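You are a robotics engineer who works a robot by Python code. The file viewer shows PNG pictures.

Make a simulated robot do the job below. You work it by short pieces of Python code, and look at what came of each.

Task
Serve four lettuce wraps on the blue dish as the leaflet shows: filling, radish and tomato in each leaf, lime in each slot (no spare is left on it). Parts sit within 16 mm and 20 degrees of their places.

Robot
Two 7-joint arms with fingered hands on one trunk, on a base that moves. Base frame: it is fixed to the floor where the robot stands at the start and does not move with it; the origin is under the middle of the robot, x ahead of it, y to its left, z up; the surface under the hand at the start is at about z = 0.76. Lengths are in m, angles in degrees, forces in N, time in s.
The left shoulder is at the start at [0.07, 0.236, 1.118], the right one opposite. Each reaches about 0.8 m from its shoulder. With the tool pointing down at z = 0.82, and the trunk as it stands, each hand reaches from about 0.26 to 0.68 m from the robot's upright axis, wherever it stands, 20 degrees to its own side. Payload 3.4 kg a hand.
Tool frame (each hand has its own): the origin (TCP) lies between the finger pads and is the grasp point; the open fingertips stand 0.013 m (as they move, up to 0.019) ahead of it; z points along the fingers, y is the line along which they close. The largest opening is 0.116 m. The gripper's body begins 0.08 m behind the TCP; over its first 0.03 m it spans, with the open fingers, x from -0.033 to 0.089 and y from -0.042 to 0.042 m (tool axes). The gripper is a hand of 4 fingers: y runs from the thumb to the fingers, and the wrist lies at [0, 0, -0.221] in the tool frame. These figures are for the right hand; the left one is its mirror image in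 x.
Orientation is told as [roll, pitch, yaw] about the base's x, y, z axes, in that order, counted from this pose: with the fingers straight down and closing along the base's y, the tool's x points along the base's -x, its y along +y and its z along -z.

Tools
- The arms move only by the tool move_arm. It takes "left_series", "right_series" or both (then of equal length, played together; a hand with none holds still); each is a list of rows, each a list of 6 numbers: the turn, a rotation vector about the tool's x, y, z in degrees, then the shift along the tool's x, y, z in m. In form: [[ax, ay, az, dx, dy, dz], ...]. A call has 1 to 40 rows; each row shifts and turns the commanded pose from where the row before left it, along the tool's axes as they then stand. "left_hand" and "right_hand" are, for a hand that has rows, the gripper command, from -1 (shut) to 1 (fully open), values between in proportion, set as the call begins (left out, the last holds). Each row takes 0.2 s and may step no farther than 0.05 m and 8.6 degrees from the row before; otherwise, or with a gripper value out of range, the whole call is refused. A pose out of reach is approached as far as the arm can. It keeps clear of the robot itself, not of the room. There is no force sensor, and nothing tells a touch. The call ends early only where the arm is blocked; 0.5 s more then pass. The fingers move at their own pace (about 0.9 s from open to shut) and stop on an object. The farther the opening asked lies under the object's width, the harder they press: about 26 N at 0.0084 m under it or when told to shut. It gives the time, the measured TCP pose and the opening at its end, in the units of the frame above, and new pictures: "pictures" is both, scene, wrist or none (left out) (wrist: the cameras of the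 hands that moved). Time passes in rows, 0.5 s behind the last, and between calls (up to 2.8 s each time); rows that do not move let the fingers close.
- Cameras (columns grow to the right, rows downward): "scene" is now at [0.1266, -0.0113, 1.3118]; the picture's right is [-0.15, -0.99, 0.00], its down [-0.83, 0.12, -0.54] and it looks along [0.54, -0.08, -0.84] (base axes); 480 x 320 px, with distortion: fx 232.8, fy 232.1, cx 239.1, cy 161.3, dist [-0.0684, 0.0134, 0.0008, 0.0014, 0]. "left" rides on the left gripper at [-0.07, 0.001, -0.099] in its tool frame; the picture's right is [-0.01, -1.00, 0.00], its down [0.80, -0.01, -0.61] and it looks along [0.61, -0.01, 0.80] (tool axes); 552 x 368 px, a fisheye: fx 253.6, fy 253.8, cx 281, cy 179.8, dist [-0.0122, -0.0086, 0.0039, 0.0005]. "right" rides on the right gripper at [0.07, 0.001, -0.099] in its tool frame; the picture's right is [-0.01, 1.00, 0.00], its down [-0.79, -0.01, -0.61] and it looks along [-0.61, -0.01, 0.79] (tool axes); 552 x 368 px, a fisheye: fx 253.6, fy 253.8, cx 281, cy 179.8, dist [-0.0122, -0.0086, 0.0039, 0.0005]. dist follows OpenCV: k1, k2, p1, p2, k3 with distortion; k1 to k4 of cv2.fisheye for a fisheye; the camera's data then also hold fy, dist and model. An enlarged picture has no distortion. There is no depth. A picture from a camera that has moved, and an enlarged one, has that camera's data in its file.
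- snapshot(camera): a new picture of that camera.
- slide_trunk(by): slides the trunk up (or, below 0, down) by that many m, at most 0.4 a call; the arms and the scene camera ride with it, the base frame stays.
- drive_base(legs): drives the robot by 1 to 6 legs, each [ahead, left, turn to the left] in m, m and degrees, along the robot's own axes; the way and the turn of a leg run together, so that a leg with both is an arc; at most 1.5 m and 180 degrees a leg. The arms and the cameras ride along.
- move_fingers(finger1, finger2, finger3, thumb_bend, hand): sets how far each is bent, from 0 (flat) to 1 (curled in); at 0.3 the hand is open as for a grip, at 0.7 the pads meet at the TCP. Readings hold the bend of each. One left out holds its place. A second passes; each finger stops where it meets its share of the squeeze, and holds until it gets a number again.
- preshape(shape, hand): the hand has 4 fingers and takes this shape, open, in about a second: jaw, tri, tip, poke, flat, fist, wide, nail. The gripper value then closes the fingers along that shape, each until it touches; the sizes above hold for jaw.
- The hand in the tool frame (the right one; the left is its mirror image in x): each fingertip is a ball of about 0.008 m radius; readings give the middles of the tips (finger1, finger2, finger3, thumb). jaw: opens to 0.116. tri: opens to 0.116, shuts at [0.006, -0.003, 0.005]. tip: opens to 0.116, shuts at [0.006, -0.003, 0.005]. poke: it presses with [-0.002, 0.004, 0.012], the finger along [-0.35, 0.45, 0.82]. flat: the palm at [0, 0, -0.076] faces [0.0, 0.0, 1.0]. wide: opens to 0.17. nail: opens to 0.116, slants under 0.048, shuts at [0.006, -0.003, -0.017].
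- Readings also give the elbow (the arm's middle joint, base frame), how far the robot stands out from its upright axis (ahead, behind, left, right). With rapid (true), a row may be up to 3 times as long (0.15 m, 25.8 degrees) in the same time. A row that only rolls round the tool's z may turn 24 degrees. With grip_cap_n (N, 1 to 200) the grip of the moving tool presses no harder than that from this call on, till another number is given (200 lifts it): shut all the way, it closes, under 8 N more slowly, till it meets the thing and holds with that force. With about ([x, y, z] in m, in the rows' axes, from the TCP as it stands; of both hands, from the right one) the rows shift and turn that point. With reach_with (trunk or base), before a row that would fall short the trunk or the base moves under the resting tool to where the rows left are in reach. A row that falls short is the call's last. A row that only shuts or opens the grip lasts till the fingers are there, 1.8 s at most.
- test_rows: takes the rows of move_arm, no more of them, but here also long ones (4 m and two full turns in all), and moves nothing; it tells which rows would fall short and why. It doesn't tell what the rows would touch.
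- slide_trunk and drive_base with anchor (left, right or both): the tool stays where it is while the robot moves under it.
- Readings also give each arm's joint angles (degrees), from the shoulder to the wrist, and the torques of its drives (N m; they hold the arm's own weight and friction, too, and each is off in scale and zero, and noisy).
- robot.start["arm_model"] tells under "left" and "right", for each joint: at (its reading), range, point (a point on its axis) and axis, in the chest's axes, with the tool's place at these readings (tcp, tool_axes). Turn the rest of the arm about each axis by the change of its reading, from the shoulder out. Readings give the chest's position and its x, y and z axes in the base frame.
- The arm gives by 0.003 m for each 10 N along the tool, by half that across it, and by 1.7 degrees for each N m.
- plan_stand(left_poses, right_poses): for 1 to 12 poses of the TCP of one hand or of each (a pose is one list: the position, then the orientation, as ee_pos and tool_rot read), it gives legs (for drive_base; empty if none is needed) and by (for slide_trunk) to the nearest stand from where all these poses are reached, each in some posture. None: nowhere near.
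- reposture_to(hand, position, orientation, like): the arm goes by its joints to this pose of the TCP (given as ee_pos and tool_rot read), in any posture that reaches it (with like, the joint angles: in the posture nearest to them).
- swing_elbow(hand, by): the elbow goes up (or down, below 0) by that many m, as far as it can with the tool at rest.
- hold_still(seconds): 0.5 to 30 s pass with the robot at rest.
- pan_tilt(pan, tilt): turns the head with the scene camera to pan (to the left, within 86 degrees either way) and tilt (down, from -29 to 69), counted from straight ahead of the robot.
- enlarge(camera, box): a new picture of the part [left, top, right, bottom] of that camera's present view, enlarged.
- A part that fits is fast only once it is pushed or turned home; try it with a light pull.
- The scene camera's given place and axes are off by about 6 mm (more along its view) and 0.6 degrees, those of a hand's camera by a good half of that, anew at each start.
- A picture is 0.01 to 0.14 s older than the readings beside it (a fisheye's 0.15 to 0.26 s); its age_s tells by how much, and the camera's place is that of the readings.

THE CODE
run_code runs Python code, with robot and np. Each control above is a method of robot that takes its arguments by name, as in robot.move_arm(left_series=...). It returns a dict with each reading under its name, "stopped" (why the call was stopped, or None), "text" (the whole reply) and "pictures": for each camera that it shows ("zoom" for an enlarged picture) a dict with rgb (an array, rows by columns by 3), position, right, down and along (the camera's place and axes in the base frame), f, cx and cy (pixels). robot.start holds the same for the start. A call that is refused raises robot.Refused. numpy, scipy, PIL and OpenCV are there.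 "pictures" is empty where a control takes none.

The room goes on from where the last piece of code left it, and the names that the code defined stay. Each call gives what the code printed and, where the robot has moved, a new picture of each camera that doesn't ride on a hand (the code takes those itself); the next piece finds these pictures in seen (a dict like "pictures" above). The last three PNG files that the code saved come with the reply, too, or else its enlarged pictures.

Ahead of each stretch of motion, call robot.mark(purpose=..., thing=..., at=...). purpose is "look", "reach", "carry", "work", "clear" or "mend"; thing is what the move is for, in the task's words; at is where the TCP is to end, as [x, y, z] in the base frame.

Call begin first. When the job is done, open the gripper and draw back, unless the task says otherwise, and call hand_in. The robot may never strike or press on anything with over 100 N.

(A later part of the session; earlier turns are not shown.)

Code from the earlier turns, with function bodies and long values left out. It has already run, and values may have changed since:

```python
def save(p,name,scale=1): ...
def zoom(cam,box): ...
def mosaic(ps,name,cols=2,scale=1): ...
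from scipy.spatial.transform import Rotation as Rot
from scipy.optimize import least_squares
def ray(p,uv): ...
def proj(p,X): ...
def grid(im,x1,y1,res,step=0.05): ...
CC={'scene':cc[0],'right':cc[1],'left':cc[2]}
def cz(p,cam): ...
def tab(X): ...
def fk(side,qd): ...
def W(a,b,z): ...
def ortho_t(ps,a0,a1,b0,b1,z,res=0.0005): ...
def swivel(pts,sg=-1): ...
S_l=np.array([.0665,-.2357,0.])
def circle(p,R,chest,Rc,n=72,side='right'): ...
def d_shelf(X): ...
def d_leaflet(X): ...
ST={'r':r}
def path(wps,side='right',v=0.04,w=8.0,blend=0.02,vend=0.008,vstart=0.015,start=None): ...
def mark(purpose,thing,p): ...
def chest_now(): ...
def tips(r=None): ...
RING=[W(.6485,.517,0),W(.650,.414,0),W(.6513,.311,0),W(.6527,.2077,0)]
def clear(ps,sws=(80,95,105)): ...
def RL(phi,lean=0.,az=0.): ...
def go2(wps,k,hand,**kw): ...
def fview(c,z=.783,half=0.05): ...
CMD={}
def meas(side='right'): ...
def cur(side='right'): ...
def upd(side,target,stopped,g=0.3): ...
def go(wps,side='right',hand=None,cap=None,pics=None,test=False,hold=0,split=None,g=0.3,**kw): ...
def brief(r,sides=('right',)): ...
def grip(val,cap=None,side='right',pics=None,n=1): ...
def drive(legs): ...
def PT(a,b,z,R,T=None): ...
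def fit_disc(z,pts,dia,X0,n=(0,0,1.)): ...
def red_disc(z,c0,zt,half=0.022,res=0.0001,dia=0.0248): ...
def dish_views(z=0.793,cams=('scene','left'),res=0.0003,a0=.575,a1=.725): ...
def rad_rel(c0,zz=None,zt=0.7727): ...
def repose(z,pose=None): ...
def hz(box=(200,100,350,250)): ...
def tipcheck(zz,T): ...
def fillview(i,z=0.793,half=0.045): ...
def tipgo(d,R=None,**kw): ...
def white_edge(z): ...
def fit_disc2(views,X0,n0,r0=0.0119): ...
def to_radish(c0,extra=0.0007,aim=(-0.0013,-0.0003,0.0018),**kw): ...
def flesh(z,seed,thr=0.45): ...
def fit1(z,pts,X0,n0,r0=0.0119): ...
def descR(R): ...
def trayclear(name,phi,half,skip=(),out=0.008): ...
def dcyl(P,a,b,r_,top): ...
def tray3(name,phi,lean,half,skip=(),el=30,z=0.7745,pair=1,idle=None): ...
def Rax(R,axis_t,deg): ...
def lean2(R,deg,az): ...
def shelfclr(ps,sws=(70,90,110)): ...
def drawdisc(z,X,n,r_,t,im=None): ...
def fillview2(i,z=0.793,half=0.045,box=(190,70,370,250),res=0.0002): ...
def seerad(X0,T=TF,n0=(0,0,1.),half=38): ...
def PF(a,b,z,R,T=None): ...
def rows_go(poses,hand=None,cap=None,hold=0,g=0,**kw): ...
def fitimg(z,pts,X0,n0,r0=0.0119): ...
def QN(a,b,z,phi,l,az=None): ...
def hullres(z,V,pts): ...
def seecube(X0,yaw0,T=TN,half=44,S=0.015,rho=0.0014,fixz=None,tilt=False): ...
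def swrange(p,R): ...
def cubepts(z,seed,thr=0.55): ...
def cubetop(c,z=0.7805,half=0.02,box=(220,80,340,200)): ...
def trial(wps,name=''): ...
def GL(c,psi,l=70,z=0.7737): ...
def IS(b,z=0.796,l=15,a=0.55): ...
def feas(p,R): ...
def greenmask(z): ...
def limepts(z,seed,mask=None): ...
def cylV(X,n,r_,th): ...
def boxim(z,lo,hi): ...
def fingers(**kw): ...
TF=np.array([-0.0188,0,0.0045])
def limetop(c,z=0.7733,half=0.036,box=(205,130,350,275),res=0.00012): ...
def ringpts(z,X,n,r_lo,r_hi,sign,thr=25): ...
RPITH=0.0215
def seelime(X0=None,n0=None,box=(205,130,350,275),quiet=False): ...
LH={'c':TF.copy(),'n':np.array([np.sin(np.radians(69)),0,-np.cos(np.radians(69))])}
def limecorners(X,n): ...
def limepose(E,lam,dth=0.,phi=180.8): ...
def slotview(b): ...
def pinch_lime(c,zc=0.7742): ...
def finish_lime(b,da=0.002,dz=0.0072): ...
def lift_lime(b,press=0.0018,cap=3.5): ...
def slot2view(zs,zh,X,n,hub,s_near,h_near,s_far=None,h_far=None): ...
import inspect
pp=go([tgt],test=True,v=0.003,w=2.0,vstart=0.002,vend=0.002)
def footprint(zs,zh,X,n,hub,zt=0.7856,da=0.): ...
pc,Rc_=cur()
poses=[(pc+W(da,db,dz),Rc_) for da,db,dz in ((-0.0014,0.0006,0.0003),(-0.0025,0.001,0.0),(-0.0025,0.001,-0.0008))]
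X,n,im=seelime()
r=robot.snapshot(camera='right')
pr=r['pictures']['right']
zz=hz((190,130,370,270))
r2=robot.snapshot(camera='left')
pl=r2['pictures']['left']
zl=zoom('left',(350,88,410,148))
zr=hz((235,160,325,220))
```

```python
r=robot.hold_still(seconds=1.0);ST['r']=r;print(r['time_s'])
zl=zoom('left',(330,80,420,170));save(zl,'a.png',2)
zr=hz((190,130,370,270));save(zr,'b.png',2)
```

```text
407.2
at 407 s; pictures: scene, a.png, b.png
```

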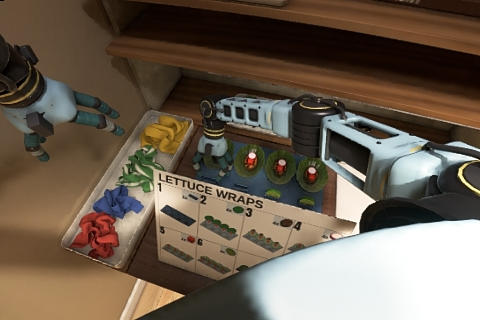

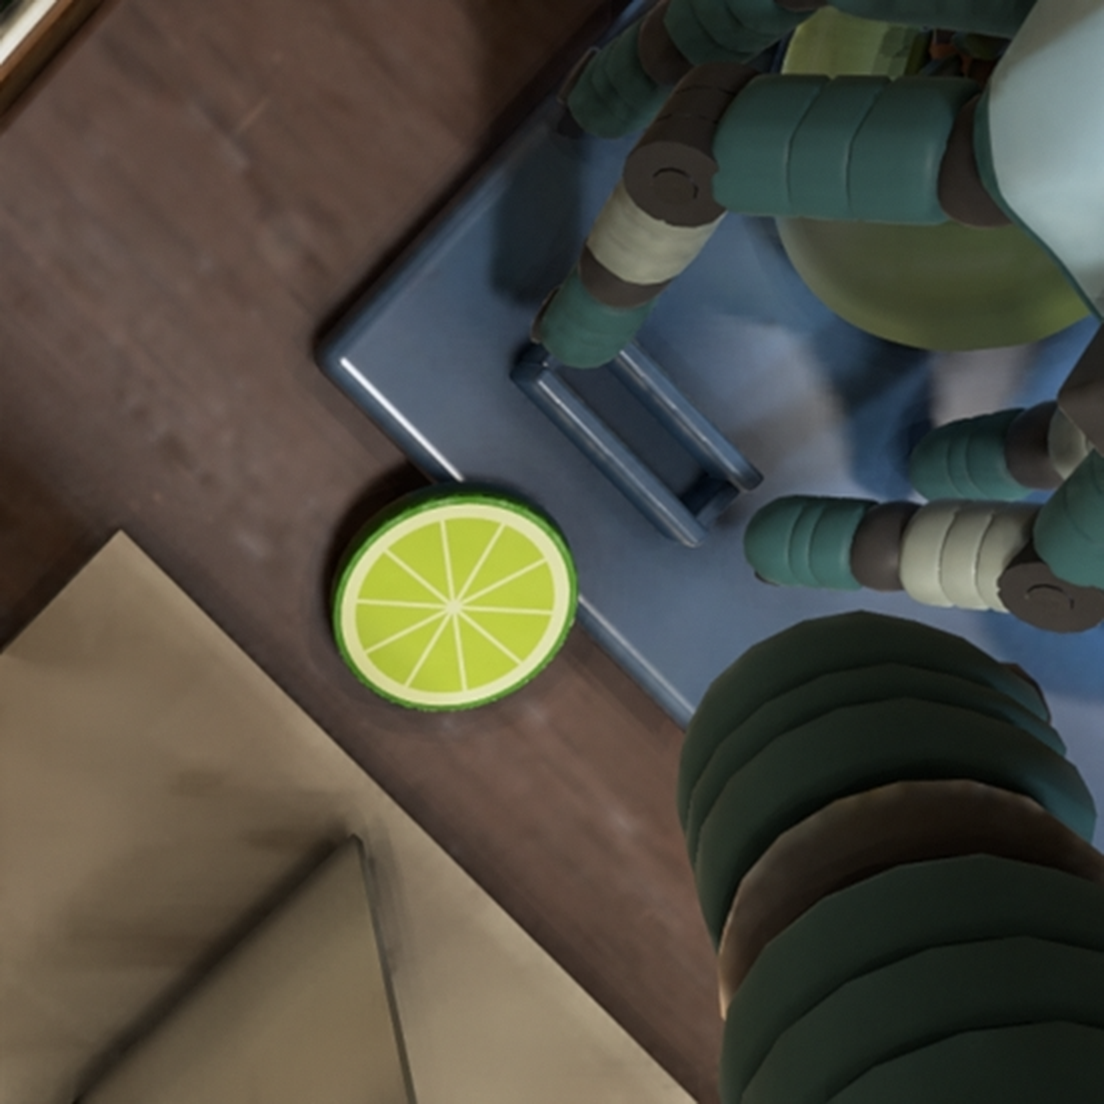

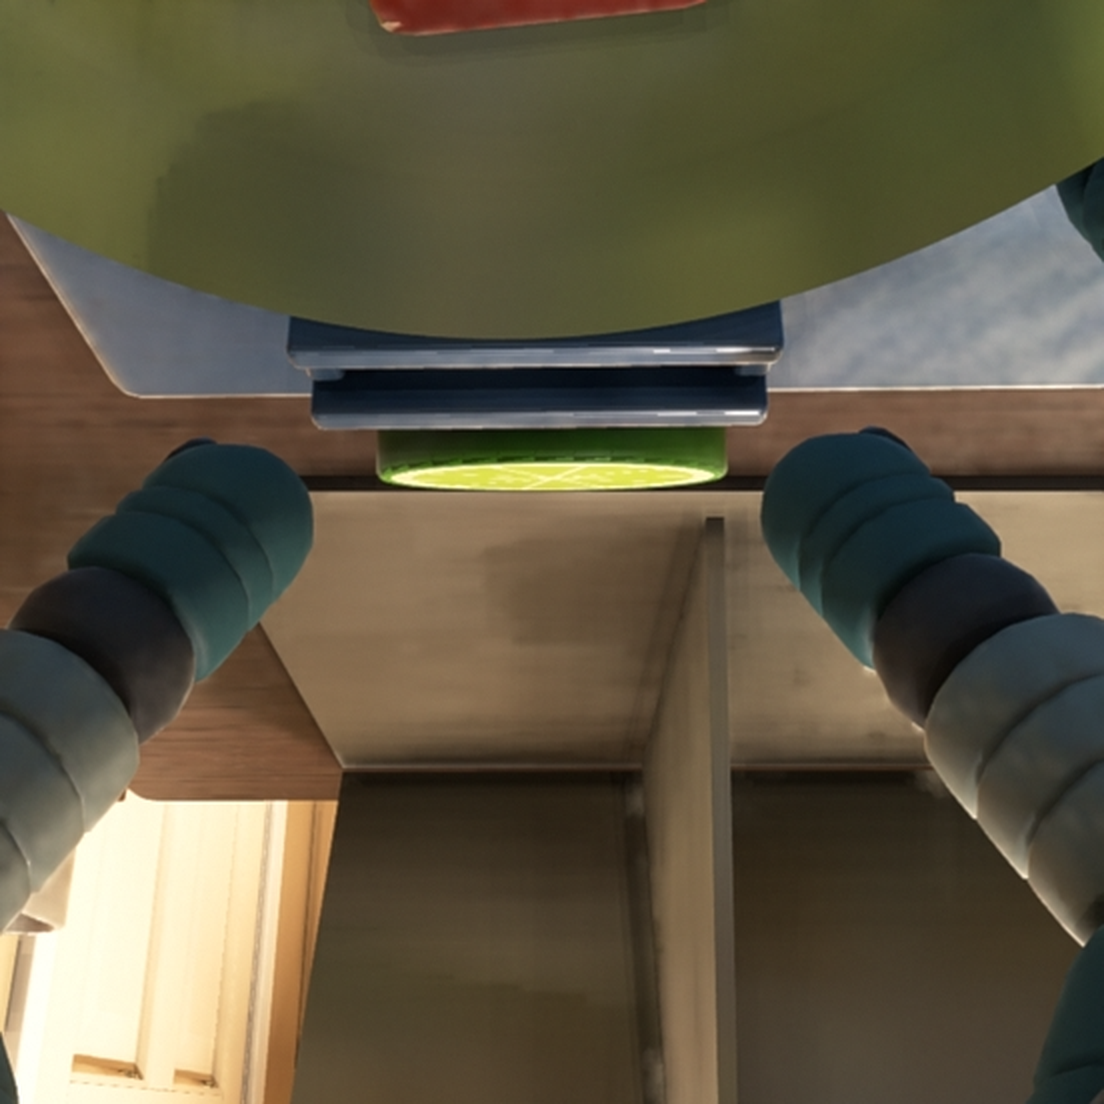

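```python
am=robot.start['arm_model']['right']
from scipy.spatial import cKDTree
zl=cz(zoom('left',(335,95,405,165)),'left');zr=hz((235,160,325,220))
save(zl,'a.png',2);save(zr,'b.png',2)
print(zl['rgb'].shape,zr['rgb'].shape)
```

```text
(552, 552, 3) (552, 552, 3)
at 407 s; pictures: a.png, b.png
```

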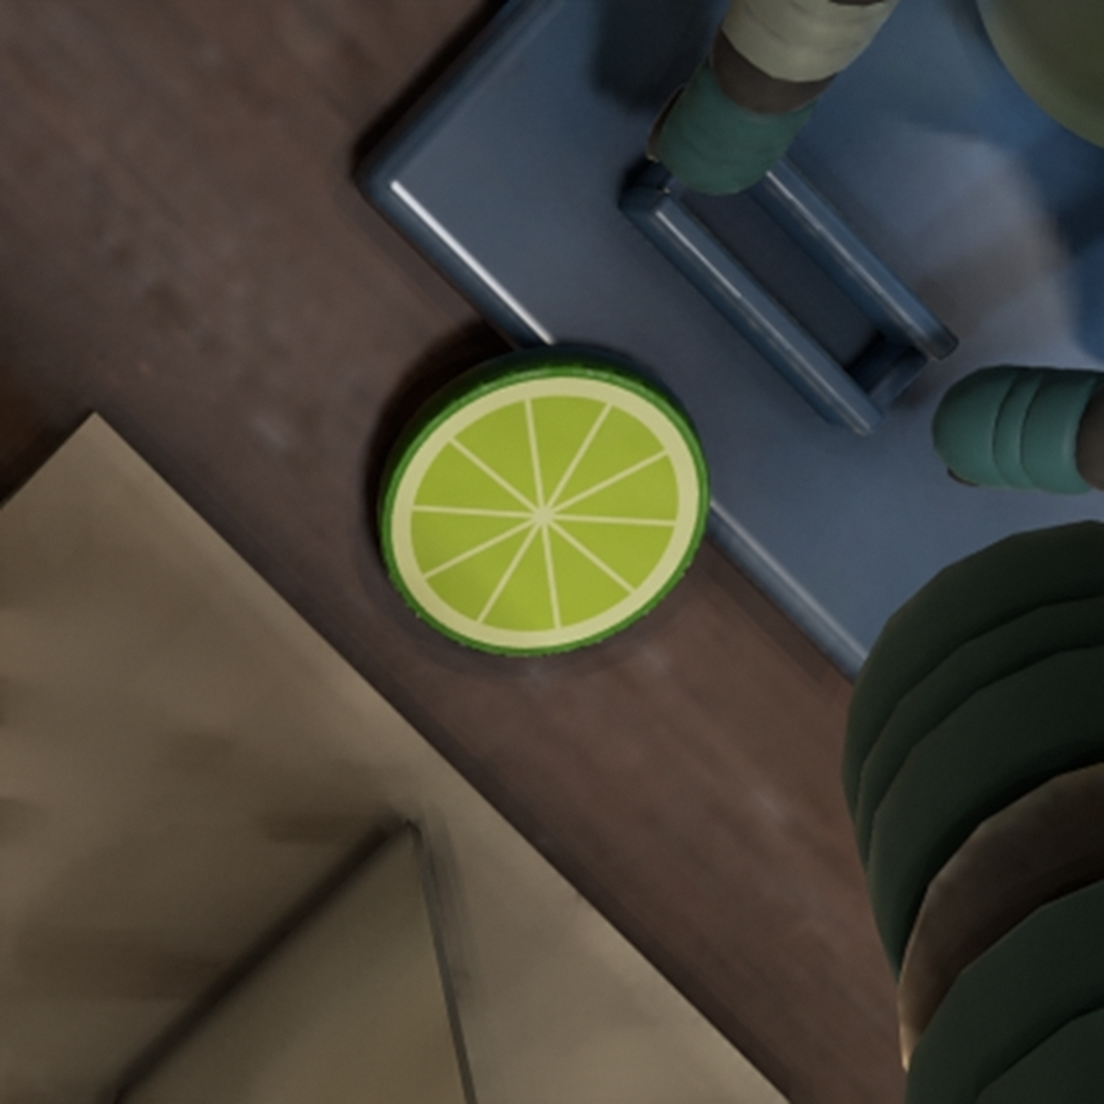

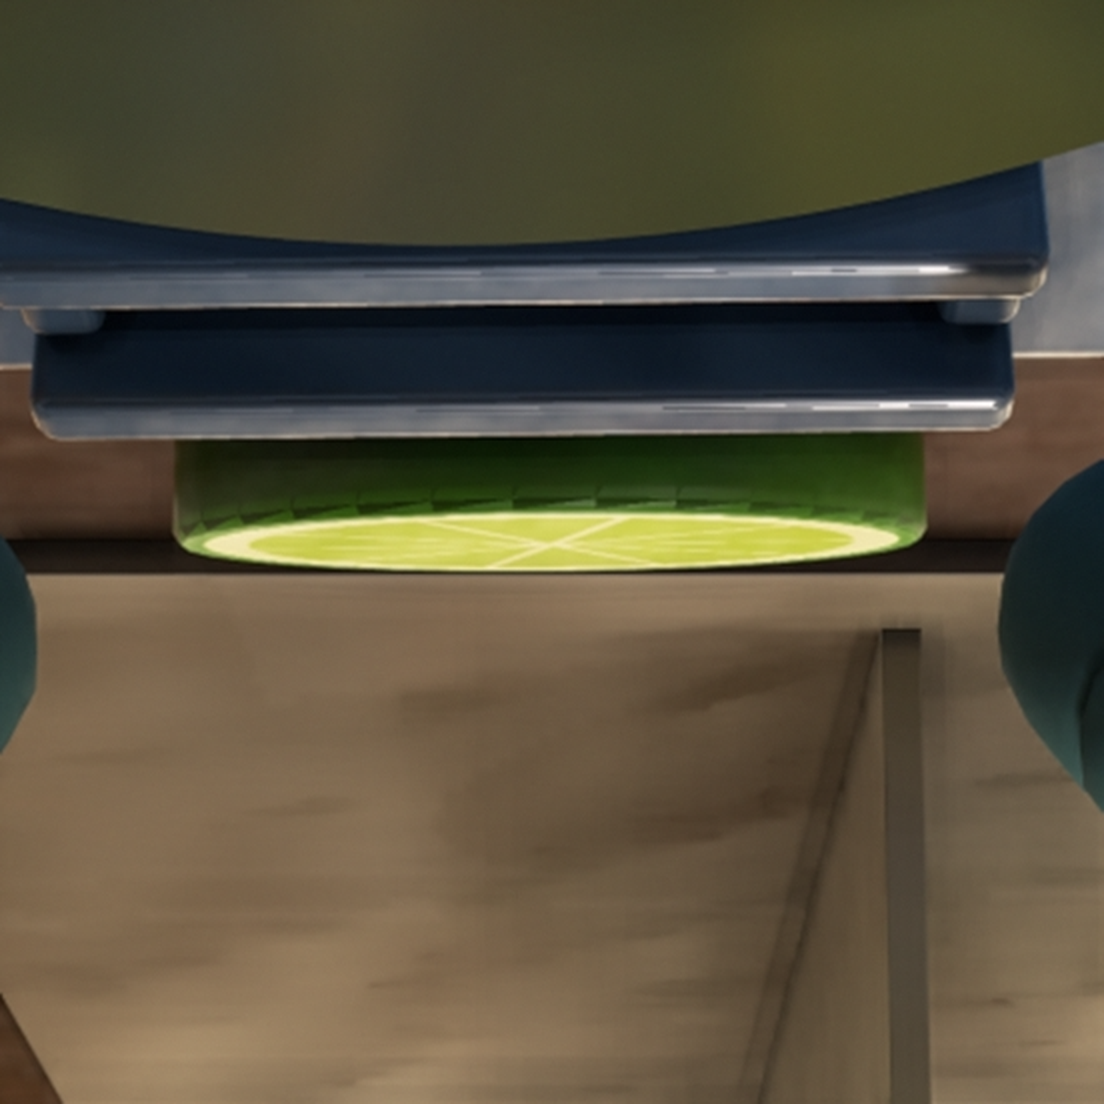

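```python
def hit(z,uv,zz):
    d=ray(z,np.array([uv],float))[0];o=np.array(z['position']);return tab(o+d*(zz-o[2])/d[2])
# slot corners in the left view (outer top corners)
for nm,uv in dict(nearL=(617,205),nearR=(872,437),farR=(960,345)).items(): print(nm,hit(zl,np.array(uv)/2,0.7845).round(4))
for nm,uv in dict(nearL=(33,432),nearR=(1013,420),farR=(1047,268)).items(): print('hand',nm,hit(zr,np.array(uv)/2,0.7845).round(4))
print('dish edge hand',hit(zr,(5,184),0.772).round(4),hit(zr,(545,177),0.772).round(4))
print('dish edge left (highlight)',hit(zl,np.array((395,185))/2,0.772).round(4),hit(zl,np.array((550,338))/2,0.772).round(4),hit(zl,np.array((860,650))/2,0.772).round(4))
print('plate edge left',hit(zl,np.array((96,412))/2,0.763).round(4),hit(zl,np.array((790,1100))/2,0.763).round(4))
def fitdisc(z,X,n,free=True):
    a=np.radians(np.arange(0,360,1.))[:,None]
    for it,wd in enumerate((0.003,0.0018,0.001)):
        pts=ringpts(z,X,n,RPITH-wd,RPITH+wd*0.8,-1)
        u=np.cross(n,[0.9,0.3,0.1]);u/=np.linalg.norm(u);v=np.cross(n,u)
        def un(x): Rm=Rot.from_rotvec(x[3]*u+x[4]*v);return x[:3],Rm.apply(n),Rm.apply(u),Rm.apply(v)
        def f(x):
            X_,n_,u_,v_=un(x);C=proj(z,X_+RPITH*(np.cos(a)*u_+np.sin(a)*v_));k=cKDTree(C).query(pts)[1]
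            t=np.roll(C,-1,0)[k]-np.roll(C,1,0)[k];t/=np.linalg.norm(t,axis=1,keepdims=True);e=pts-C[k];return np.r_[e[:,0]*t[:,1]-e[:,1]*t[:,0],x[3:]*3]
        so=least_squares(f,np.r_[X,0,0],x_scale=[.003]*3+[.2]*2,loss='cauchy',f_scale=1.);X,n,_,_=un(so.x)
    print(tab(X).round(4),tab(n).round(3),len(pts),np.median(np.abs(so.fun)).round(2));return X,n
h=hit(zl,np.array((543,517))/2,0.775);print(h)
Xl,nl=fitdisc(zl,W(*h),W(-0.3,0,0.954))
for zz_ in (0.773,0.775,0.777): print(hit(zr,np.array((546,545))/2,zz_).round(4))
h=hit(zr,np.array((546,545))/2,0.775)
Xr,nr=fitdisc(zr,W(*h),W(-0.32,0,0.947))
mosaic([drawdisc(zl,Xl,nl,RPITH,[(0,RPITH),(0.0075,0.023)]),drawdisc(zr,Xr,nr,RPITH,[(0,RPITH),(0.0075,0.023)])],'a.png')
```

```text
nearL [0.5363 0.5431 0.7845]
nearR [0.5396 0.4909 0.7845]
farR [0.5559 0.4917 0.7845]
hand nearL [0.5352 0.543  0.7845]
hand nearR [0.5363 0.4933 0.7845]
hand farR [0.5519 0.4937 0.7845]
dish edge hand [0.5182 0.5479 0.772 ] [0.5196 0.4859 0.772 ]
dish edge left (highlight) [0.5197 0.5649 0.772 ] [0.5203 0.5319 0.772 ] [0.5211 0.4616 0.772 ]
plate edge left [0.4701 0.5717 0.763 ] [0.4686 0.4073 0.763 ]
[0.5023 0.5141 0.775 ]
[0.5029 0.5146 0.7736] [-0.312  0.092  0.946] 86 0.3
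[0.4953 0.5172 0.773 ]
[0.4998 0.5172 0.775 ]
[0.5042 0.5171 0.777 ]
[0.512  0.5169 0.7804] [-0.335 -0.006  0.942] 45 0.32
at 407 s; pictures: a.png
```

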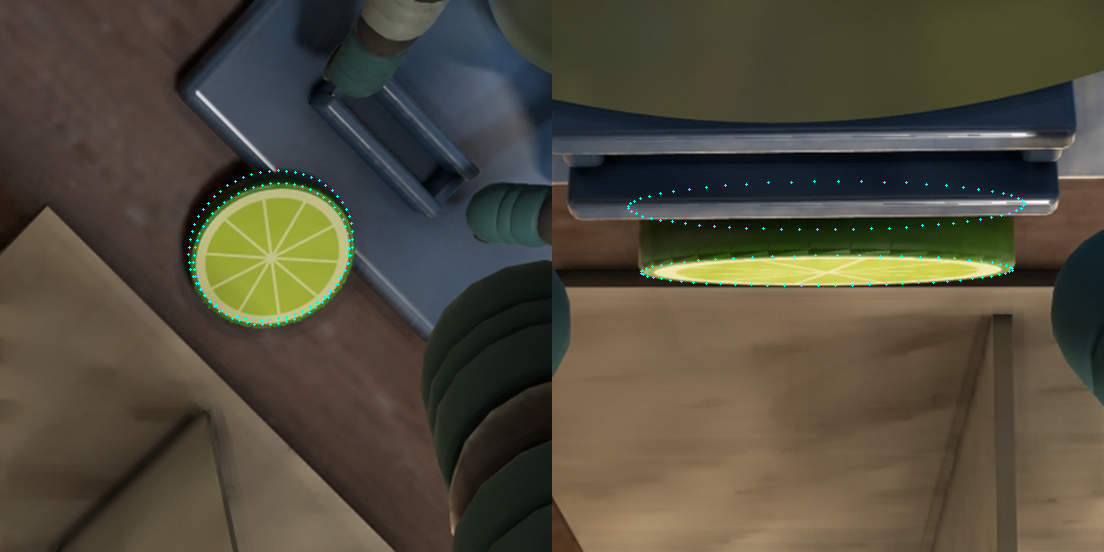

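```python
def handpts(w23=0.037):
    P=[];r=[]
    for x,w in ((0.0188,0.05),(-0.0188,w23)):
        for s in (-1,1):
            ch=np.array([[x,s*w,0.0045],[x,s*(w+0.013),-0.016],[x,s*(w*0.5+0.040),-0.045],[x,s*0.032,-0.09]]);rr=[0.0085,0.0095,0.013,0.014]
            for k in range(3):
                for t in np.linspace(0,1,7): P.append(ch[k]+t*(ch[k+1]-ch[k]));r.append(rr[k]+t*(rr[k+1]-rr[k]))
    for x in (-0.02,0,0.02,0.05,0.075):
        for y in (-0.028,0,0.028):
            for z in (-0.094,-0.11):
                if x<0.04 or abs(y)<0.01: P.append([x,y,z]);r.append(0.014 if x<0.04 else 0.018)
    return np.array(P),np.array(r)
def boxd(T,lo,hi):
    d=np.maximum(np.array(lo)-T,T-np.array(hi));return np.where((d>0).any(1),np.linalg.norm(np.maximum(d,0),axis=1),d.max(1))
SL=[(0.546,0.519),(0.5477,0.416),(0.5492,0.3128),(0.551,0.2095)];FULL=[2,3]
def clr(ps,w23=0.037,show=True):
    P,r=handpts(w23);out={}
    for i,(p,R) in enumerate(ps):
        X=p+P@R.T;T=tab(X);D={}
        D['table']=T[:,2]-0.76
        D['dish']=boxd(T,(0.5185,0.16,0.76),(0.72,0.571,0.772))
        D['slot']=np.min([boxd(T,(a-0.009,b-0.026,0.76),(a+0.009,b+0.026,0.7855)) for a,b in SL],0)
        D['lime']=np.min([np.hypot(np.maximum(np.abs(T[:,0]-SL[k][0])-0.006,0),np.maximum(np.hypot(T[:,1]-SL[k][1],T[:,2]-0.796)-0.023,0)) for k in FULL],0)
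        dl=[]
        for a,b in RING:
            e=np.hypot((T[:,0]-a)/0.064,(T[:,1]-b)/0.049);rad=np.hypot(T[:,0]-a,T[:,1]-b);dl.append(np.hypot(np.maximum(rad*(1-1/np.maximum(e,1e-6)),0),np.maximum(T[:,2]-0.805,0)))
        D['leaf']=np.min(dl,0);D['leaflet']=d_leaflet(X)
        D['tray']=boxd(T,(0.46,-0.25,0.76),(0.80,0.10,0.7655))
        for k,v in D.items():
            m=(v-r).min()
            if k not in out or m<out[k][0]: out[k]=(round(float(m),4),i)
    print(out)
print(RING)
CL=np.array([0.5018,0.517,0.7711])
wps=[PF(0.538,0.517,0.835,RL(179,24,180.8),TF),(W(0.530,0.517,0.853),RL(140,24,180.8)),(W(0.522,0.517,0.856),RL(90,28,180.8)),(W(0.512,0.517,0.848),RL(45,35,180.8)),PF(0.506,0.517,0.808,RL(6,44,180.8),TF),GL(CL[:2]+[0.001,0],180.8,46,0.783)]
pp=go(wps,test=True);clr(pp);shelfclr(pp,(60,70,80,90));clr([GL(CL[:2],180.8,46,0.7716)],0.031)
```

```text
[array([0.7178, 0.4155, 0.    ]), array([0.7041, 0.3134, 0.    ]), array([0.6901, 0.2113, 0.    ]), array([0.6762, 0.1089, 0.    ])]
27 rows: every row is in reach
Traceback (most recent call last):
  File "code236", line 36, in <module>
    pp=go(wps,test=True);clr(pp);shelfclr(pp,(60,70,80,90));clr([GL(CL[:2],180.8,46,0.7716)],0.031)
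                         ~~~^^^^
  File "code236", line 25, in clr
    for a,b in RING:
        ^^^
ValueError: too many values to unpack (expected 2)
at 407 s; pictures: scene
```

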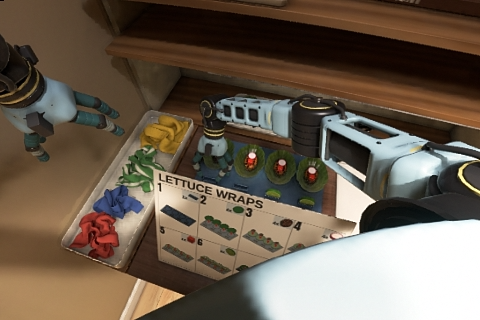

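```python
RG=[(.6485,.517),(.648,.404),(.6513,.311),(.6527,.2077)]
exec(inspect.getsource(clr).replace('in RING','in RG'))
clr(pp);shelfclr(pp,(60,70,80,90));clr([GL(CL[:2],180.8,46,0.7716)],0.031)
```

```text
{'table': (0.0144, 0), 'dish': (0.0024, 0), 'slot': (0.0084, 0), 'lime': (0.1118, 27), 'leaf': (0.0079, 0), 'leaflet': (0.0244, 27), 'tray': (0.3454, 0)}
out
Traceback (most recent call last):
  File "code237", line 3, in <module>
    clr(pp);shelfclr(pp,(60,70,80,90));clr([GL(CL[:2],180.8,46,0.7716)],0.031)
            ~~~~~~~~^^^^^^^^^^^^^^^^^^
  File "code115", line 14, in shelfclr
    out.append('sw %d shelf %.3f leaflet %.3f qend %s L %.3f'%(s_,m,ml,q.round(0),c['L']))
                                                                                  ~^^^^^
TypeError: 'NoneType' object is not subscriptable
at 407 s; pictures: none, as the robot has not moved
```

```python
ch,Rc=chest_now();print(tab(ch))
def Lof(p,R,dz=0):
    pl=Rc.T@(p-ch-[0,0,dz]);Rl=Rc.T@R;return np.linalg.norm(pl-0.2215*Rl[:,2]-S_l)
fin=GL(CL[:2],180.8,46,0.7716)
for dz in (0,-0.02,-0.04,-0.06):
    print(dz,[round(Lof(*q,dz),3) for q in (cur(),pp[8],pp[16],pp[-1],fin,IS(0.519,0.80,23,0.547))])
for dz in (-0.03,-0.045):
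  for q in (fin,pp[14],IS(0.519,0.82,23,0.547)):
    c=circle(q[0],q[1],ch+[0,0,dz],Rc)
    for s_ in (60,80,100):
        k=np.argmin(abs(c['sw']-s_));print(dz,s_,c['Q'][k].round(0),'cl %.3f'%c['cl'][k],tab(c['E'][k]).round(3),'shelf %.3f'%(d_shelf(c['E'][k])[0]-0.07))
trial(wps+[fin],'to grip')
print(ST['r']['left_ee_pos'],tab(ST['r']['left_ee_pos']),tab(ST['r']['left_elbow']))
```

```text
[0.1373 0.2783 1.2661]
0 [np.float64(0.566), np.float64(0.516), np.float64(0.529), np.float64(0.581), np.float64(0.586), np.float64(0.558)]
-0.02 [np.float64(0.557), np.float64(0.508), np.float64(0.521), np.float64(0.57), np.float64(0.575), np.float64(0.549)]
-0.04 [np.float64(0.548), np.float64(0.501), np.float64(0.514), np.float64(0.56), np.float64(0.565), np.float64(0.54)]
-0.06 [np.float64(0.54), np.float64(0.494), np.float64(0.507), np.float64(0.551), np.float64(0.555), np.float64(0.532)]
-0.03 60 [ 52.   7. -65.  32. -86.  91. 146.] cl 0.029 [0.514 0.281 1.074] shelf 0.109
-0.03 80 [ 57.   8. -85.  32. -67.  86. 145.] cl 0.045 [0.524 0.284 1.089] shelf 0.099
-0.03 100 [  63.    8. -105.   32.  -47.   82.  142.] cl 0.054 [0.53  0.291 1.105] shelf 0.093
-0.03 60 [ 53.  21. -63.  68. -98.  92.  87.] cl 0.022 [0.554 0.227 1.085] shelf 0.069
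-0.03 80 [ 65.  24. -84.  68. -81.  82.  87.] cl 0.018 [0.577 0.23  1.126] shelf 0.046
-0.03 100 [  77.   23. -106.   68.  -63.   72.   84.] cl 0.016 [0.587 0.244 1.17 ] shelf 0.036
-0.03 60 [  53.   17.  -63.   56. -105.   88.  -19.] cl 0.012 [0.547 0.242 1.084] shelf 0.076
-0.03 80 [ 63.  20. -84.  56. -87.  80. -18.] cl 0.007 [0.566 0.244 1.117] shelf 0.057
-0.03 100 [  73.   19. -105.   56.  -68.   71.  -20.] cl 0.004 [0.576 0.256 1.152] shelf 0.047
-0.045 60 [ 51.  10. -65.  39. -86.  92. 150.] cl 0.030 [0.523 0.268 1.059] shelf 0.100
-0.045 80 [ 58.  12. -85.  39. -67.  86. 149.] cl 0.050 [0.537 0.272 1.079] shelf 0.086
-0.045 100 [  65.   11. -105.   39.  -47.   81.  145.] cl 0.050 [0.544 0.281 1.1  ] shelf 0.079
-0.045 60 [ 53.  22. -63.  70. -97.  94.  89.] cl 0.022 [0.558 0.225 1.074] shelf 0.065
-0.045 80 [ 66.  25. -84.  70. -80.  83.  89.] cl 0.017 [0.581 0.227 1.117] shelf 0.042
-0.045 100 [  79.   24. -105.   70.  -62.   72.   85.] cl 0.015 [0.591 0.24  1.163] shelf 0.032
-0.045 60 [  54.   19.  -63.   59. -104.   90.  -17.] cl 0.013 [0.551 0.238 1.073] shelf 0.072
-0.045 80 [ 64.  22. -83.  59. -87.  81. -17.] cl 0.008 [0.571 0.24  1.108] shelf 0.052
-0.045 100 [  75.   21. -105.   59.  -68.   72.  -19.] cl 0.003 [0.581 0.252 1.146] shelf 0.042
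to grip -> right hand would fall short: row 7 (row 7: the arm is stretched; short by 0.009 m and 0.0 degrees; the last pose is in reach with the trunk moved by -0.1 m; with reach_with the robot looks for a place from which the rows are in reach)
[0.5008, 0.6076, 1.1371] [0.4055 0.6749 1.1371] [0.0981 0.7713 1.277 ]
at 407 s; pictures: scene
```

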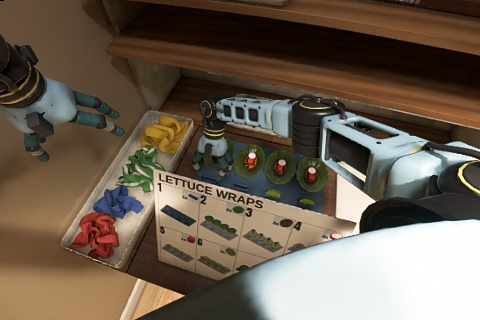

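```python
src=inspect.getsource(shelfclr).replace('def shelfclr(ps,sws=(70,90,110)):','def shelfclr2(ps,sws=(70,90,110),dz=0):').replace('ch,Rc=chest_now();','ch,Rc=chest_now();ch=ch+[0,0,dz];')
exec(src)
wps=[PF(0.538,0.517,0.835,RL(179,24,180.8),TF),(W(0.530,0.517,0.853),RL(140,24,180.8)),(W(0.522,0.517,0.857),RL(90,28,180.8)),(W(0.512,0.517,0.853),RL(45,36,180.8)),GL(CL[:2]+[0.001,0],180.8,46,0.826)]
pp=go(wps,test=True);clr(pp[2:]);shelfclr2(pp,(60,70,80,90))
shelfclr2([GL(CL[:2],180.8,46,0.786),fin],(50,60,70,80,90),-0.04);clr([fin],0.031);clr([fin],0.037)
```

```text
27 rows: every row is in reach
{'table': (0.0514, 0), 'dish': (0.0394, 0), 'slot': (0.0311, 18), 'lime': (0.1161, 0), 'leaf': (0.0175, 8), 'leaflet': (0.0386, 25), 'tray': (0.3514, 0)}
sw 60 shelf 0.010 leaflet 0.060 qend [ 51.  11. -65.  42. -85.  93. 152.] L 0.559
sw 70 shelf 0.010 leaflet 0.072 qend [ 55.  13. -75.  42. -76.  89. 152.] L 0.559
sw 80 shelf 0.010 leaflet 0.082 qend [ 59.  13. -85.  42. -67.  86. 150.] L 0.559
sw 90 shelf 0.010 leaflet 0.091 qend [ 63.  13. -95.  42. -57.  83. 149.] L 0.559
sw 50 shelf 0.068 leaflet 0.022 qend [ 49.   7. -55.  37. -95.  95. 149.] L 0.565
sw 60 shelf 0.067 leaflet 0.033 qend [ 51.   9. -65.  37. -86.  92. 149.] L 0.565
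sw 70 shelf 0.066 leaflet 0.042 qend [ 55.  10. -75.  37. -76.  89. 148.] L 0.565
sw 80 shelf 0.061 leaflet 0.051 qend [ 58.  11. -85.  37. -67.  86. 148.] L 0.565
sw 90 shelf 0.057 leaflet 0.059 qend [ 61.  11. -95.  37. -57.  83. 146.] L 0.565
{'table': (0.0031, 0), 'dish': (0.0019, 0), 'slot': (0.0149, 0), 'lime': (0.1121, 0), 'leaf': (0.0219, 0), 'leaflet': (0.0197, 0), 'tray': (0.3456, 0)}
{'table': (0.0031, 0), 'dish': (0.0019, 0), 'slot': (0.013, 0), 'lime': (0.1106, 0), 'leaf': (0.0219, 0), 'leaflet': (0.0197, 0), 'tray': (0.3456, 0)}
at 407 s; pictures: scene
```

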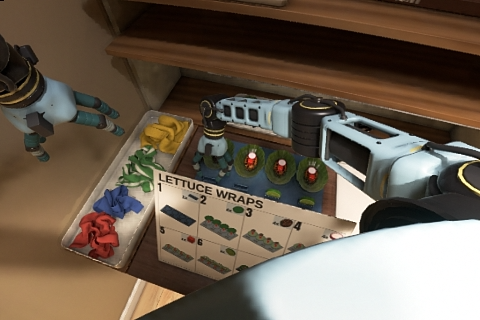

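```python
wps=[PF(0.533,0.517,0.832,RL(179,19,180.8),TF),(W(0.526,0.517,0.851),RL(140,21,180.8)),(W(0.520,0.517,0.856),RL(90,27,180.8)),(W(0.512,0.517,0.853),RL(45,36,180.8)),GL(CL[:2]+[0.001,0],180.8,46,0.828)]
pp=path(wps);clr(pp[2:]);shelfclr2(pp,(70,80))
mark('mend','lime',fin[0])
r=go(wps,cap=10)
r=fingers(finger2=0.505,finger3=0.505)
print(tab(tips()).round(4),tab(r['chest position']))
```

```text
{'table': (0.0514, 0), 'dish': (0.0394, 0), 'slot': (0.0314, 18), 'lime': (0.1155, 0), 'leaf': (0.0186, 8), 'leaflet': (0.0393, 25), 'tray': (0.3514, 0)}
sw 70 shelf 0.014 leaflet 0.072 qend [ 55.  13. -75.  43. -76.  89. 152.] L 0.558
sw 80 shelf 0.014 leaflet 0.082 qend [ 59.  14. -85.  43. -67.  86. 151.] L 0.558
Traceback (most recent call last):
  File "code240", line 4, in <module>
    r=go(wps,cap=10)
  File "code58", line 23, in go
    print(len(rows),'rows; err mm',(tab(p-pe)*1000).round(1),'deg',np.degrees(Rot.from_matrix(R@Re.T).as_rotvec()).round(1),'swivel %.0f'%swivel(fk('right',r['right_joint angles'])[2]));brief(r,(side,))
                                                                                                                                                 ~~^^^^^^^^^^^^^^^^^^^^^^^^^^^^^^^^^
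  File "code11", line 8, in fk
    m=am[side]; R=np.eye(3);t=np.zeros(3);pts=[];axs=[]
      ~~^^^^^^
KeyError: 'right'
at 413 s; pictures: scene
```

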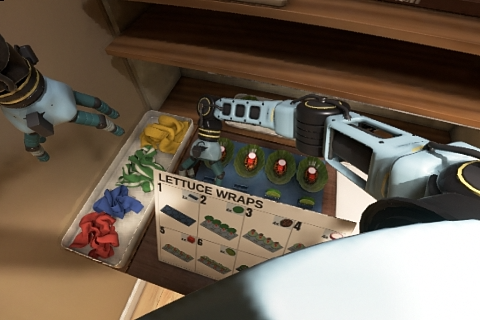

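```python
am=robot.start['arm_model']
import types
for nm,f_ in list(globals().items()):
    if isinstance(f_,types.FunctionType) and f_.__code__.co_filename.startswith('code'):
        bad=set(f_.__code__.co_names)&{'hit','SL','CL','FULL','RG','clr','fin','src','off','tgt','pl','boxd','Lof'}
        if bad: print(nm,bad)
r=ST['r'];print(r['stopped'],swivel(fk('right',r['right_joint angles'])[2]),tab(meas()[0]-cur()[0]));brief(r)
r=fingers(finger2=0.505,finger3=0.505)
print(tab(tips()).round(4),tab(r['chest position']))
save(robot.snapshot(camera='right')['pictures']['right'],'a.png',2)
```

```text
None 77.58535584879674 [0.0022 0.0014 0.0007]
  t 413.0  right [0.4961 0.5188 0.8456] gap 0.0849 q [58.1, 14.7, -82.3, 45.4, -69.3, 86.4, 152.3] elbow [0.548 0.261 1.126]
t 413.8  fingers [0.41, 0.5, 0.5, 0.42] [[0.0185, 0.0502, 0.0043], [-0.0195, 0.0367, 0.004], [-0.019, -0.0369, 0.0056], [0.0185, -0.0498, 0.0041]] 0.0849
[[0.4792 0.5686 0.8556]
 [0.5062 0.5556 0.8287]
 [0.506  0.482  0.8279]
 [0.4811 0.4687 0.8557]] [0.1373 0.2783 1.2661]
at 414 s; pictures: scene, a.png
```

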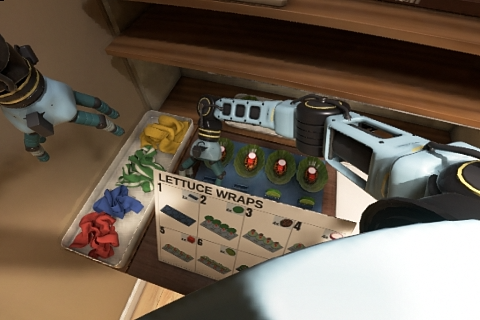

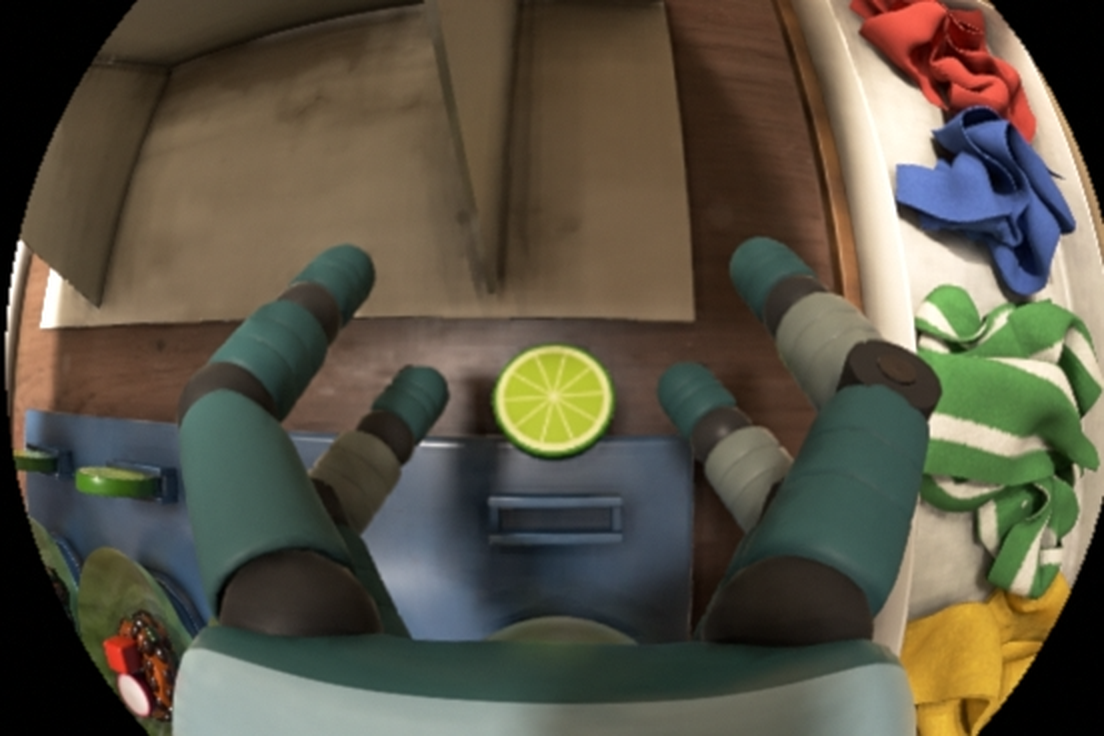

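```python
zA=hz((225,160,330,285));
XA,nA=fitdisc(zA,W(0.5005,0.517,0.775),W(-0.32,0,0.947))
zS=hz((238,235,318,285))
o=grid(ortho_t([zS],0.53,0.565,0.485,0.55,0.7854,0.00008),0.565,0.55,0.00008,0.005)
o2=grid(ortho_t([zA],0.46,0.56,0.47,0.565,0.772,0.00018),0.56,0.565,0.00018,0.01)
mosaic([drawdisc(zA,XA,nA,RPITH,[(0,RPITH),(0.0075,0.023)]),o2],'a.png');save({'rgb':o},'b.png');print(tab(zS['position']))
```

```text
[0.5033 0.5166 0.7755] [-0.335 -0.003  0.942] 90 0.04
[0.5169 0.5219 0.9651]
at 414 s; pictures: a.png, b.png
```

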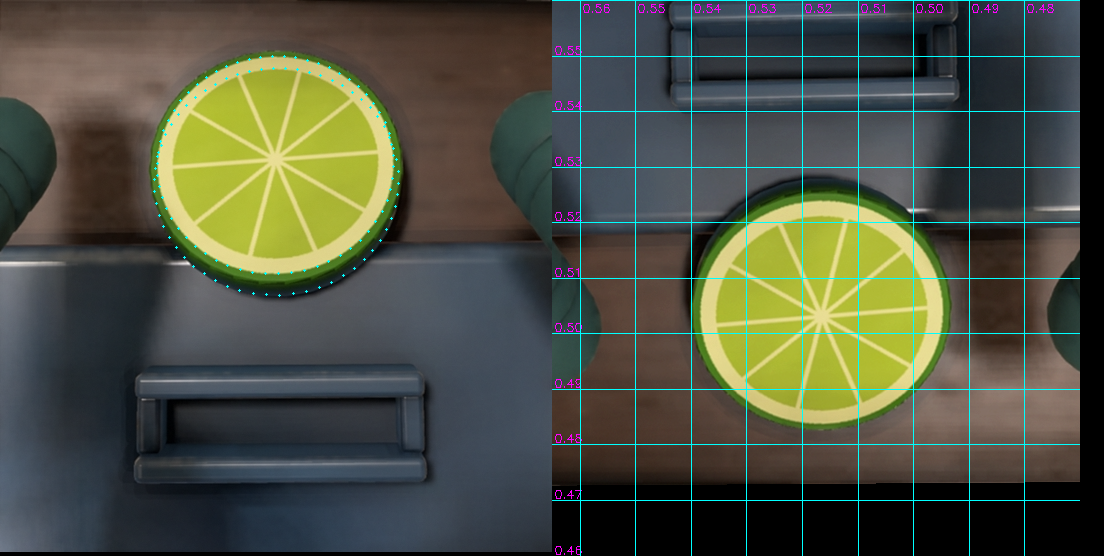

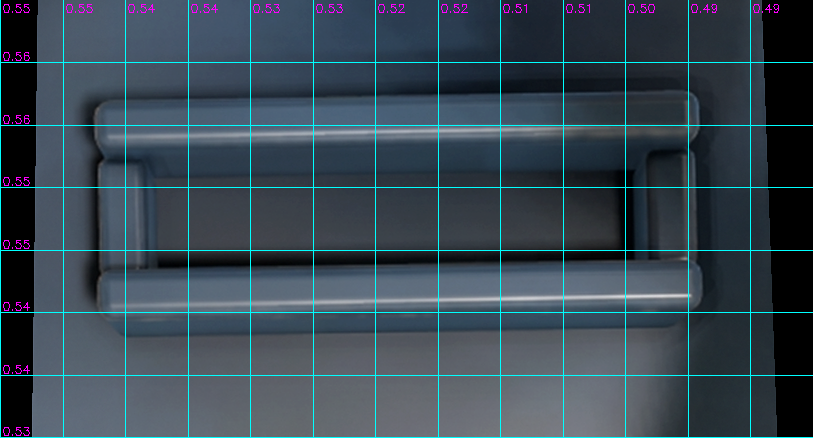

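```python
pc,Rc_=cur();r=robot.slide_trunk(by=-0.04);ST['r']=r;CMD['right']=(pc+[0,0,-0.04],Rc_);brief(r)
print(tab(tips()).round(4),tab(meas()[0]-cur()[0]),tab(r['chest position']))
LH.update(c=TF.copy())
X,n,im=seelime(XA,nA);save({'rgb':im},'a.png')
```

```text
t 415.0  right [0.4932 0.5186 0.8048] gap 0.0849 q [58.2, 14.5, -82.9, 45.1, -68.8, 86.1, 152.1] elbow [0.544 0.261 1.087]
[[0.4763 0.5685 0.815 ]
 [0.5033 0.5555 0.7881]
 [0.5031 0.4819 0.7873]
 [0.4782 0.4685 0.8151]] [-0.0007  0.0011 -0.0001] [0.1384 0.2783 1.2275]
face centre [0.5008 0.5157 0.7743] normal [-0.331 -0.003  0.943] | in hand: h 11.8 ahead 6.8 y -2.9 angle 65.0 ny 0.003 pts 90 res 0.23
at 415 s; pictures: scene, a.png
```

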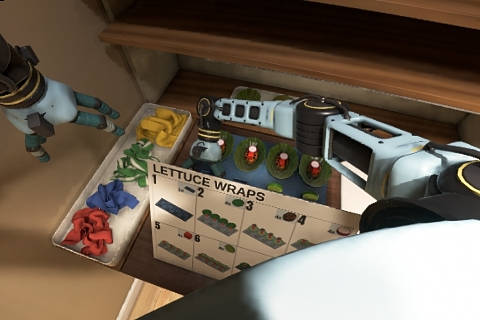

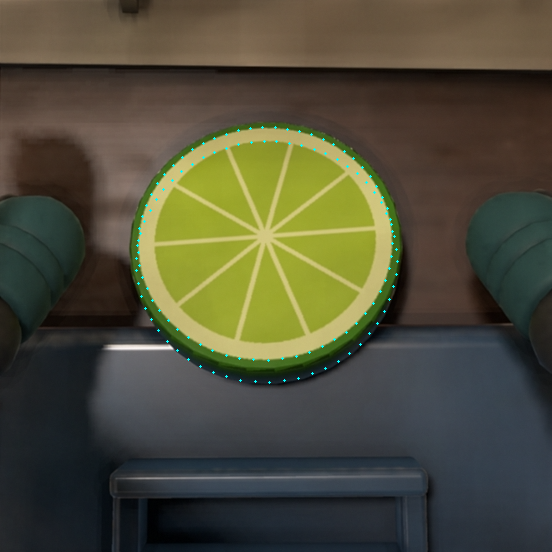

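```python
pc,Rc_=cur();d=W(-0.0012,-0.0019,-0.0163)
r=go([(pc+d,Rc_)],v=0.006,vstart=0.004,vend=0.002,cap=10,g=0);print(r['right_joint torques'],tab(tips()).round(4))
X,n,im=seelime(X,n);save({'rgb':im},'a.png')
zl=cz(zoom('left',(345,70,435,160)),'left');save(zl,'b.png',2)
```

```text
3 rows; err mm [-0.  -0.5  0.3] deg [-0.1 -0.2  0.2] swivel 78
  t 416.0  right [0.4927 0.5151 0.7889] gap 0.0849 q [57.0, 12.5, -83.3, 40.9, -69.0, 85.7, 149.3] elbow [0.539 0.269 1.081]
[13.2, -1.03, 3.47, 1.65, 0.55, 0.27, -0.01] [[0.4757 0.565  0.7991]
 [0.5027 0.552  0.7721]
 [0.5026 0.4783 0.7714]
 [0.4778 0.465  0.7993]]
face centre [0.502  0.5152 0.7731] normal [-0.332 -0.003  0.943] | in hand: h -1.5 ahead 0.2 y 0.1 angle 65.1 ny 0.002 pts 90 res 0.05
at 416 s; pictures: scene, a.png, b.png
```

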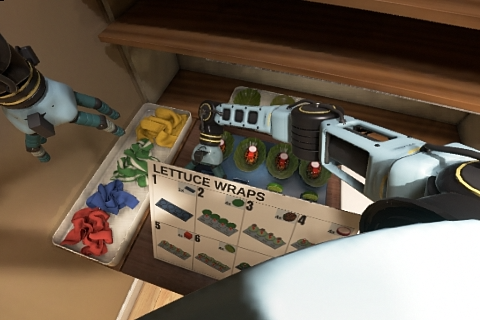

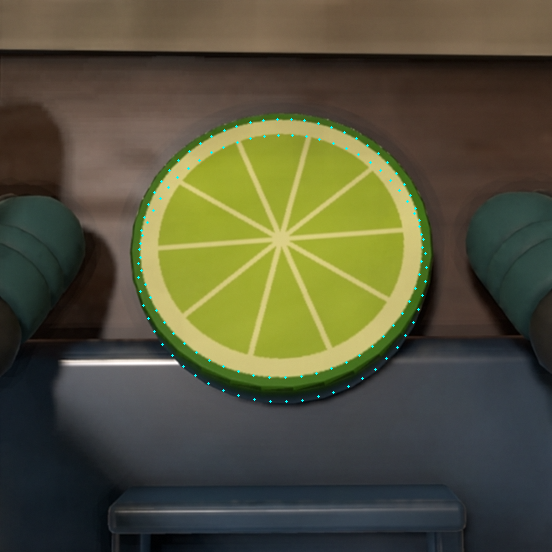

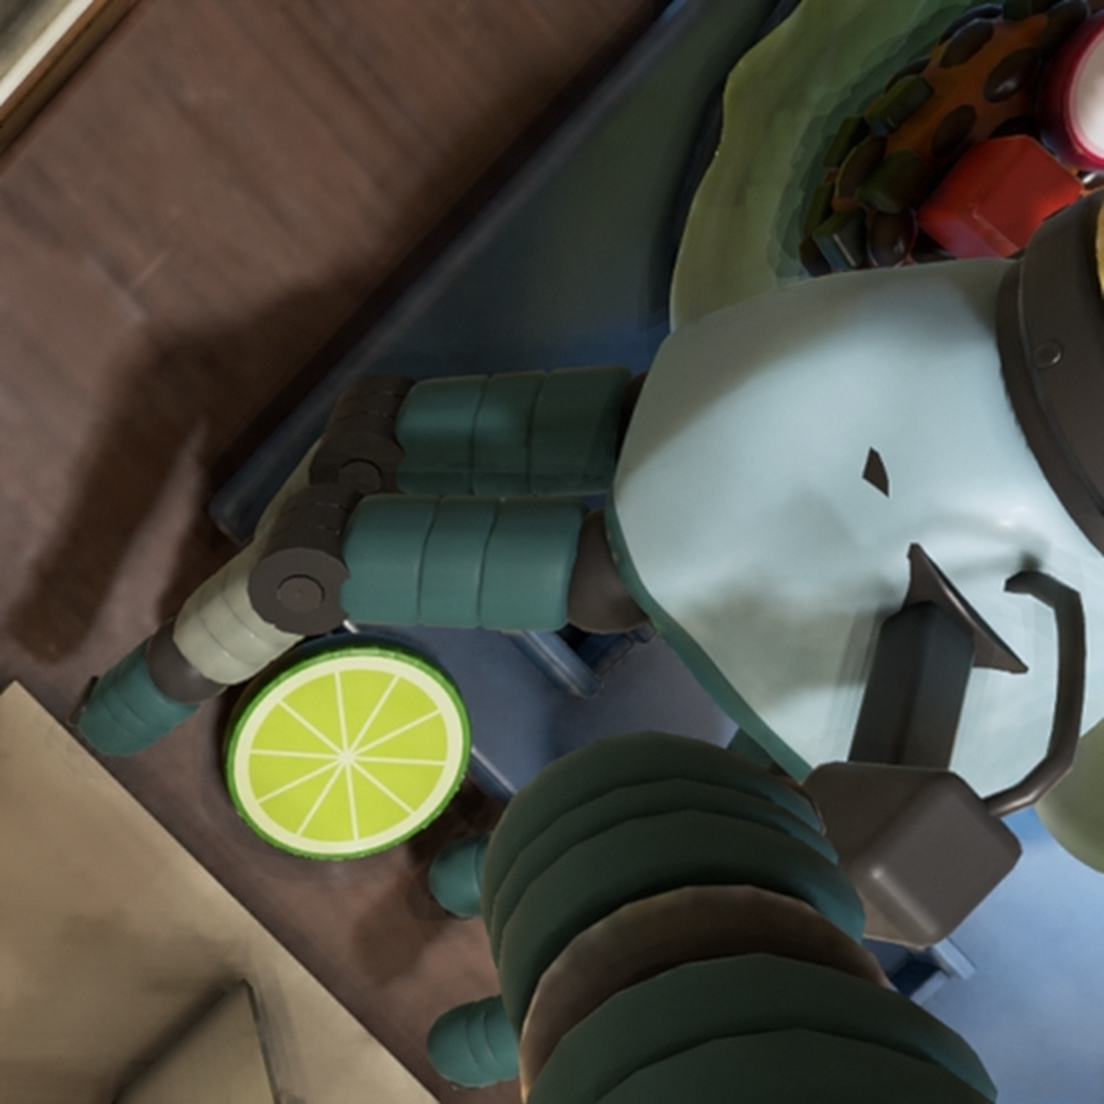

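```python
pc,Rc_=cur();d=W(0.0004,0.0002,-0.0018)
r=rows_go([(pc+d,Rc_)],cap=8);print(r['right_joint torques'],tab(tips()).round(4))
r=fingers(finger2=0.562,finger3=0.562)
X,n,im=seelime(X,n);save({'rgb':im},'a.png');print(r['right_joint torques'])
```

```text
1 rows; err mm [0.  0.9 0.1]
  t 416.5  right [0.4931 0.5167 0.7869] gap 0.0849 q [56.9, 11.9, -83.3, 39.6, -69.0, 85.8, 148.6] elbow [0.537 0.271 1.08 ]
[13.42, -1.01, 3.24, 1.6, 0.55, 0.4, 0.0] [[0.4763 0.5666 0.7971]
 [0.5033 0.5535 0.7702]
 [0.5031 0.4799 0.7694]
 [0.4781 0.4666 0.7972]]
t 417.8  fingers [0.41, 0.55, 0.56, 0.42] [[0.0185, 0.0502, 0.0043], [-0.0192, 0.0285, 0.005], [-0.0191, -0.0287, 0.0039], [0.0185, -0.0498, 0.0041]] 0.0849
face centre [0.5012 0.5162 0.7727] normal [-0.301 -0.001  0.953] | in hand: h -3.2 ahead 1.4 y -0.4 angle 63.1 ny 0.004 pts 90 res 0.04
[13.77, -0.42, 3.62, 1.88, 0.6, 0.32, 0.04]
at 418 s; pictures: scene, a.png
```

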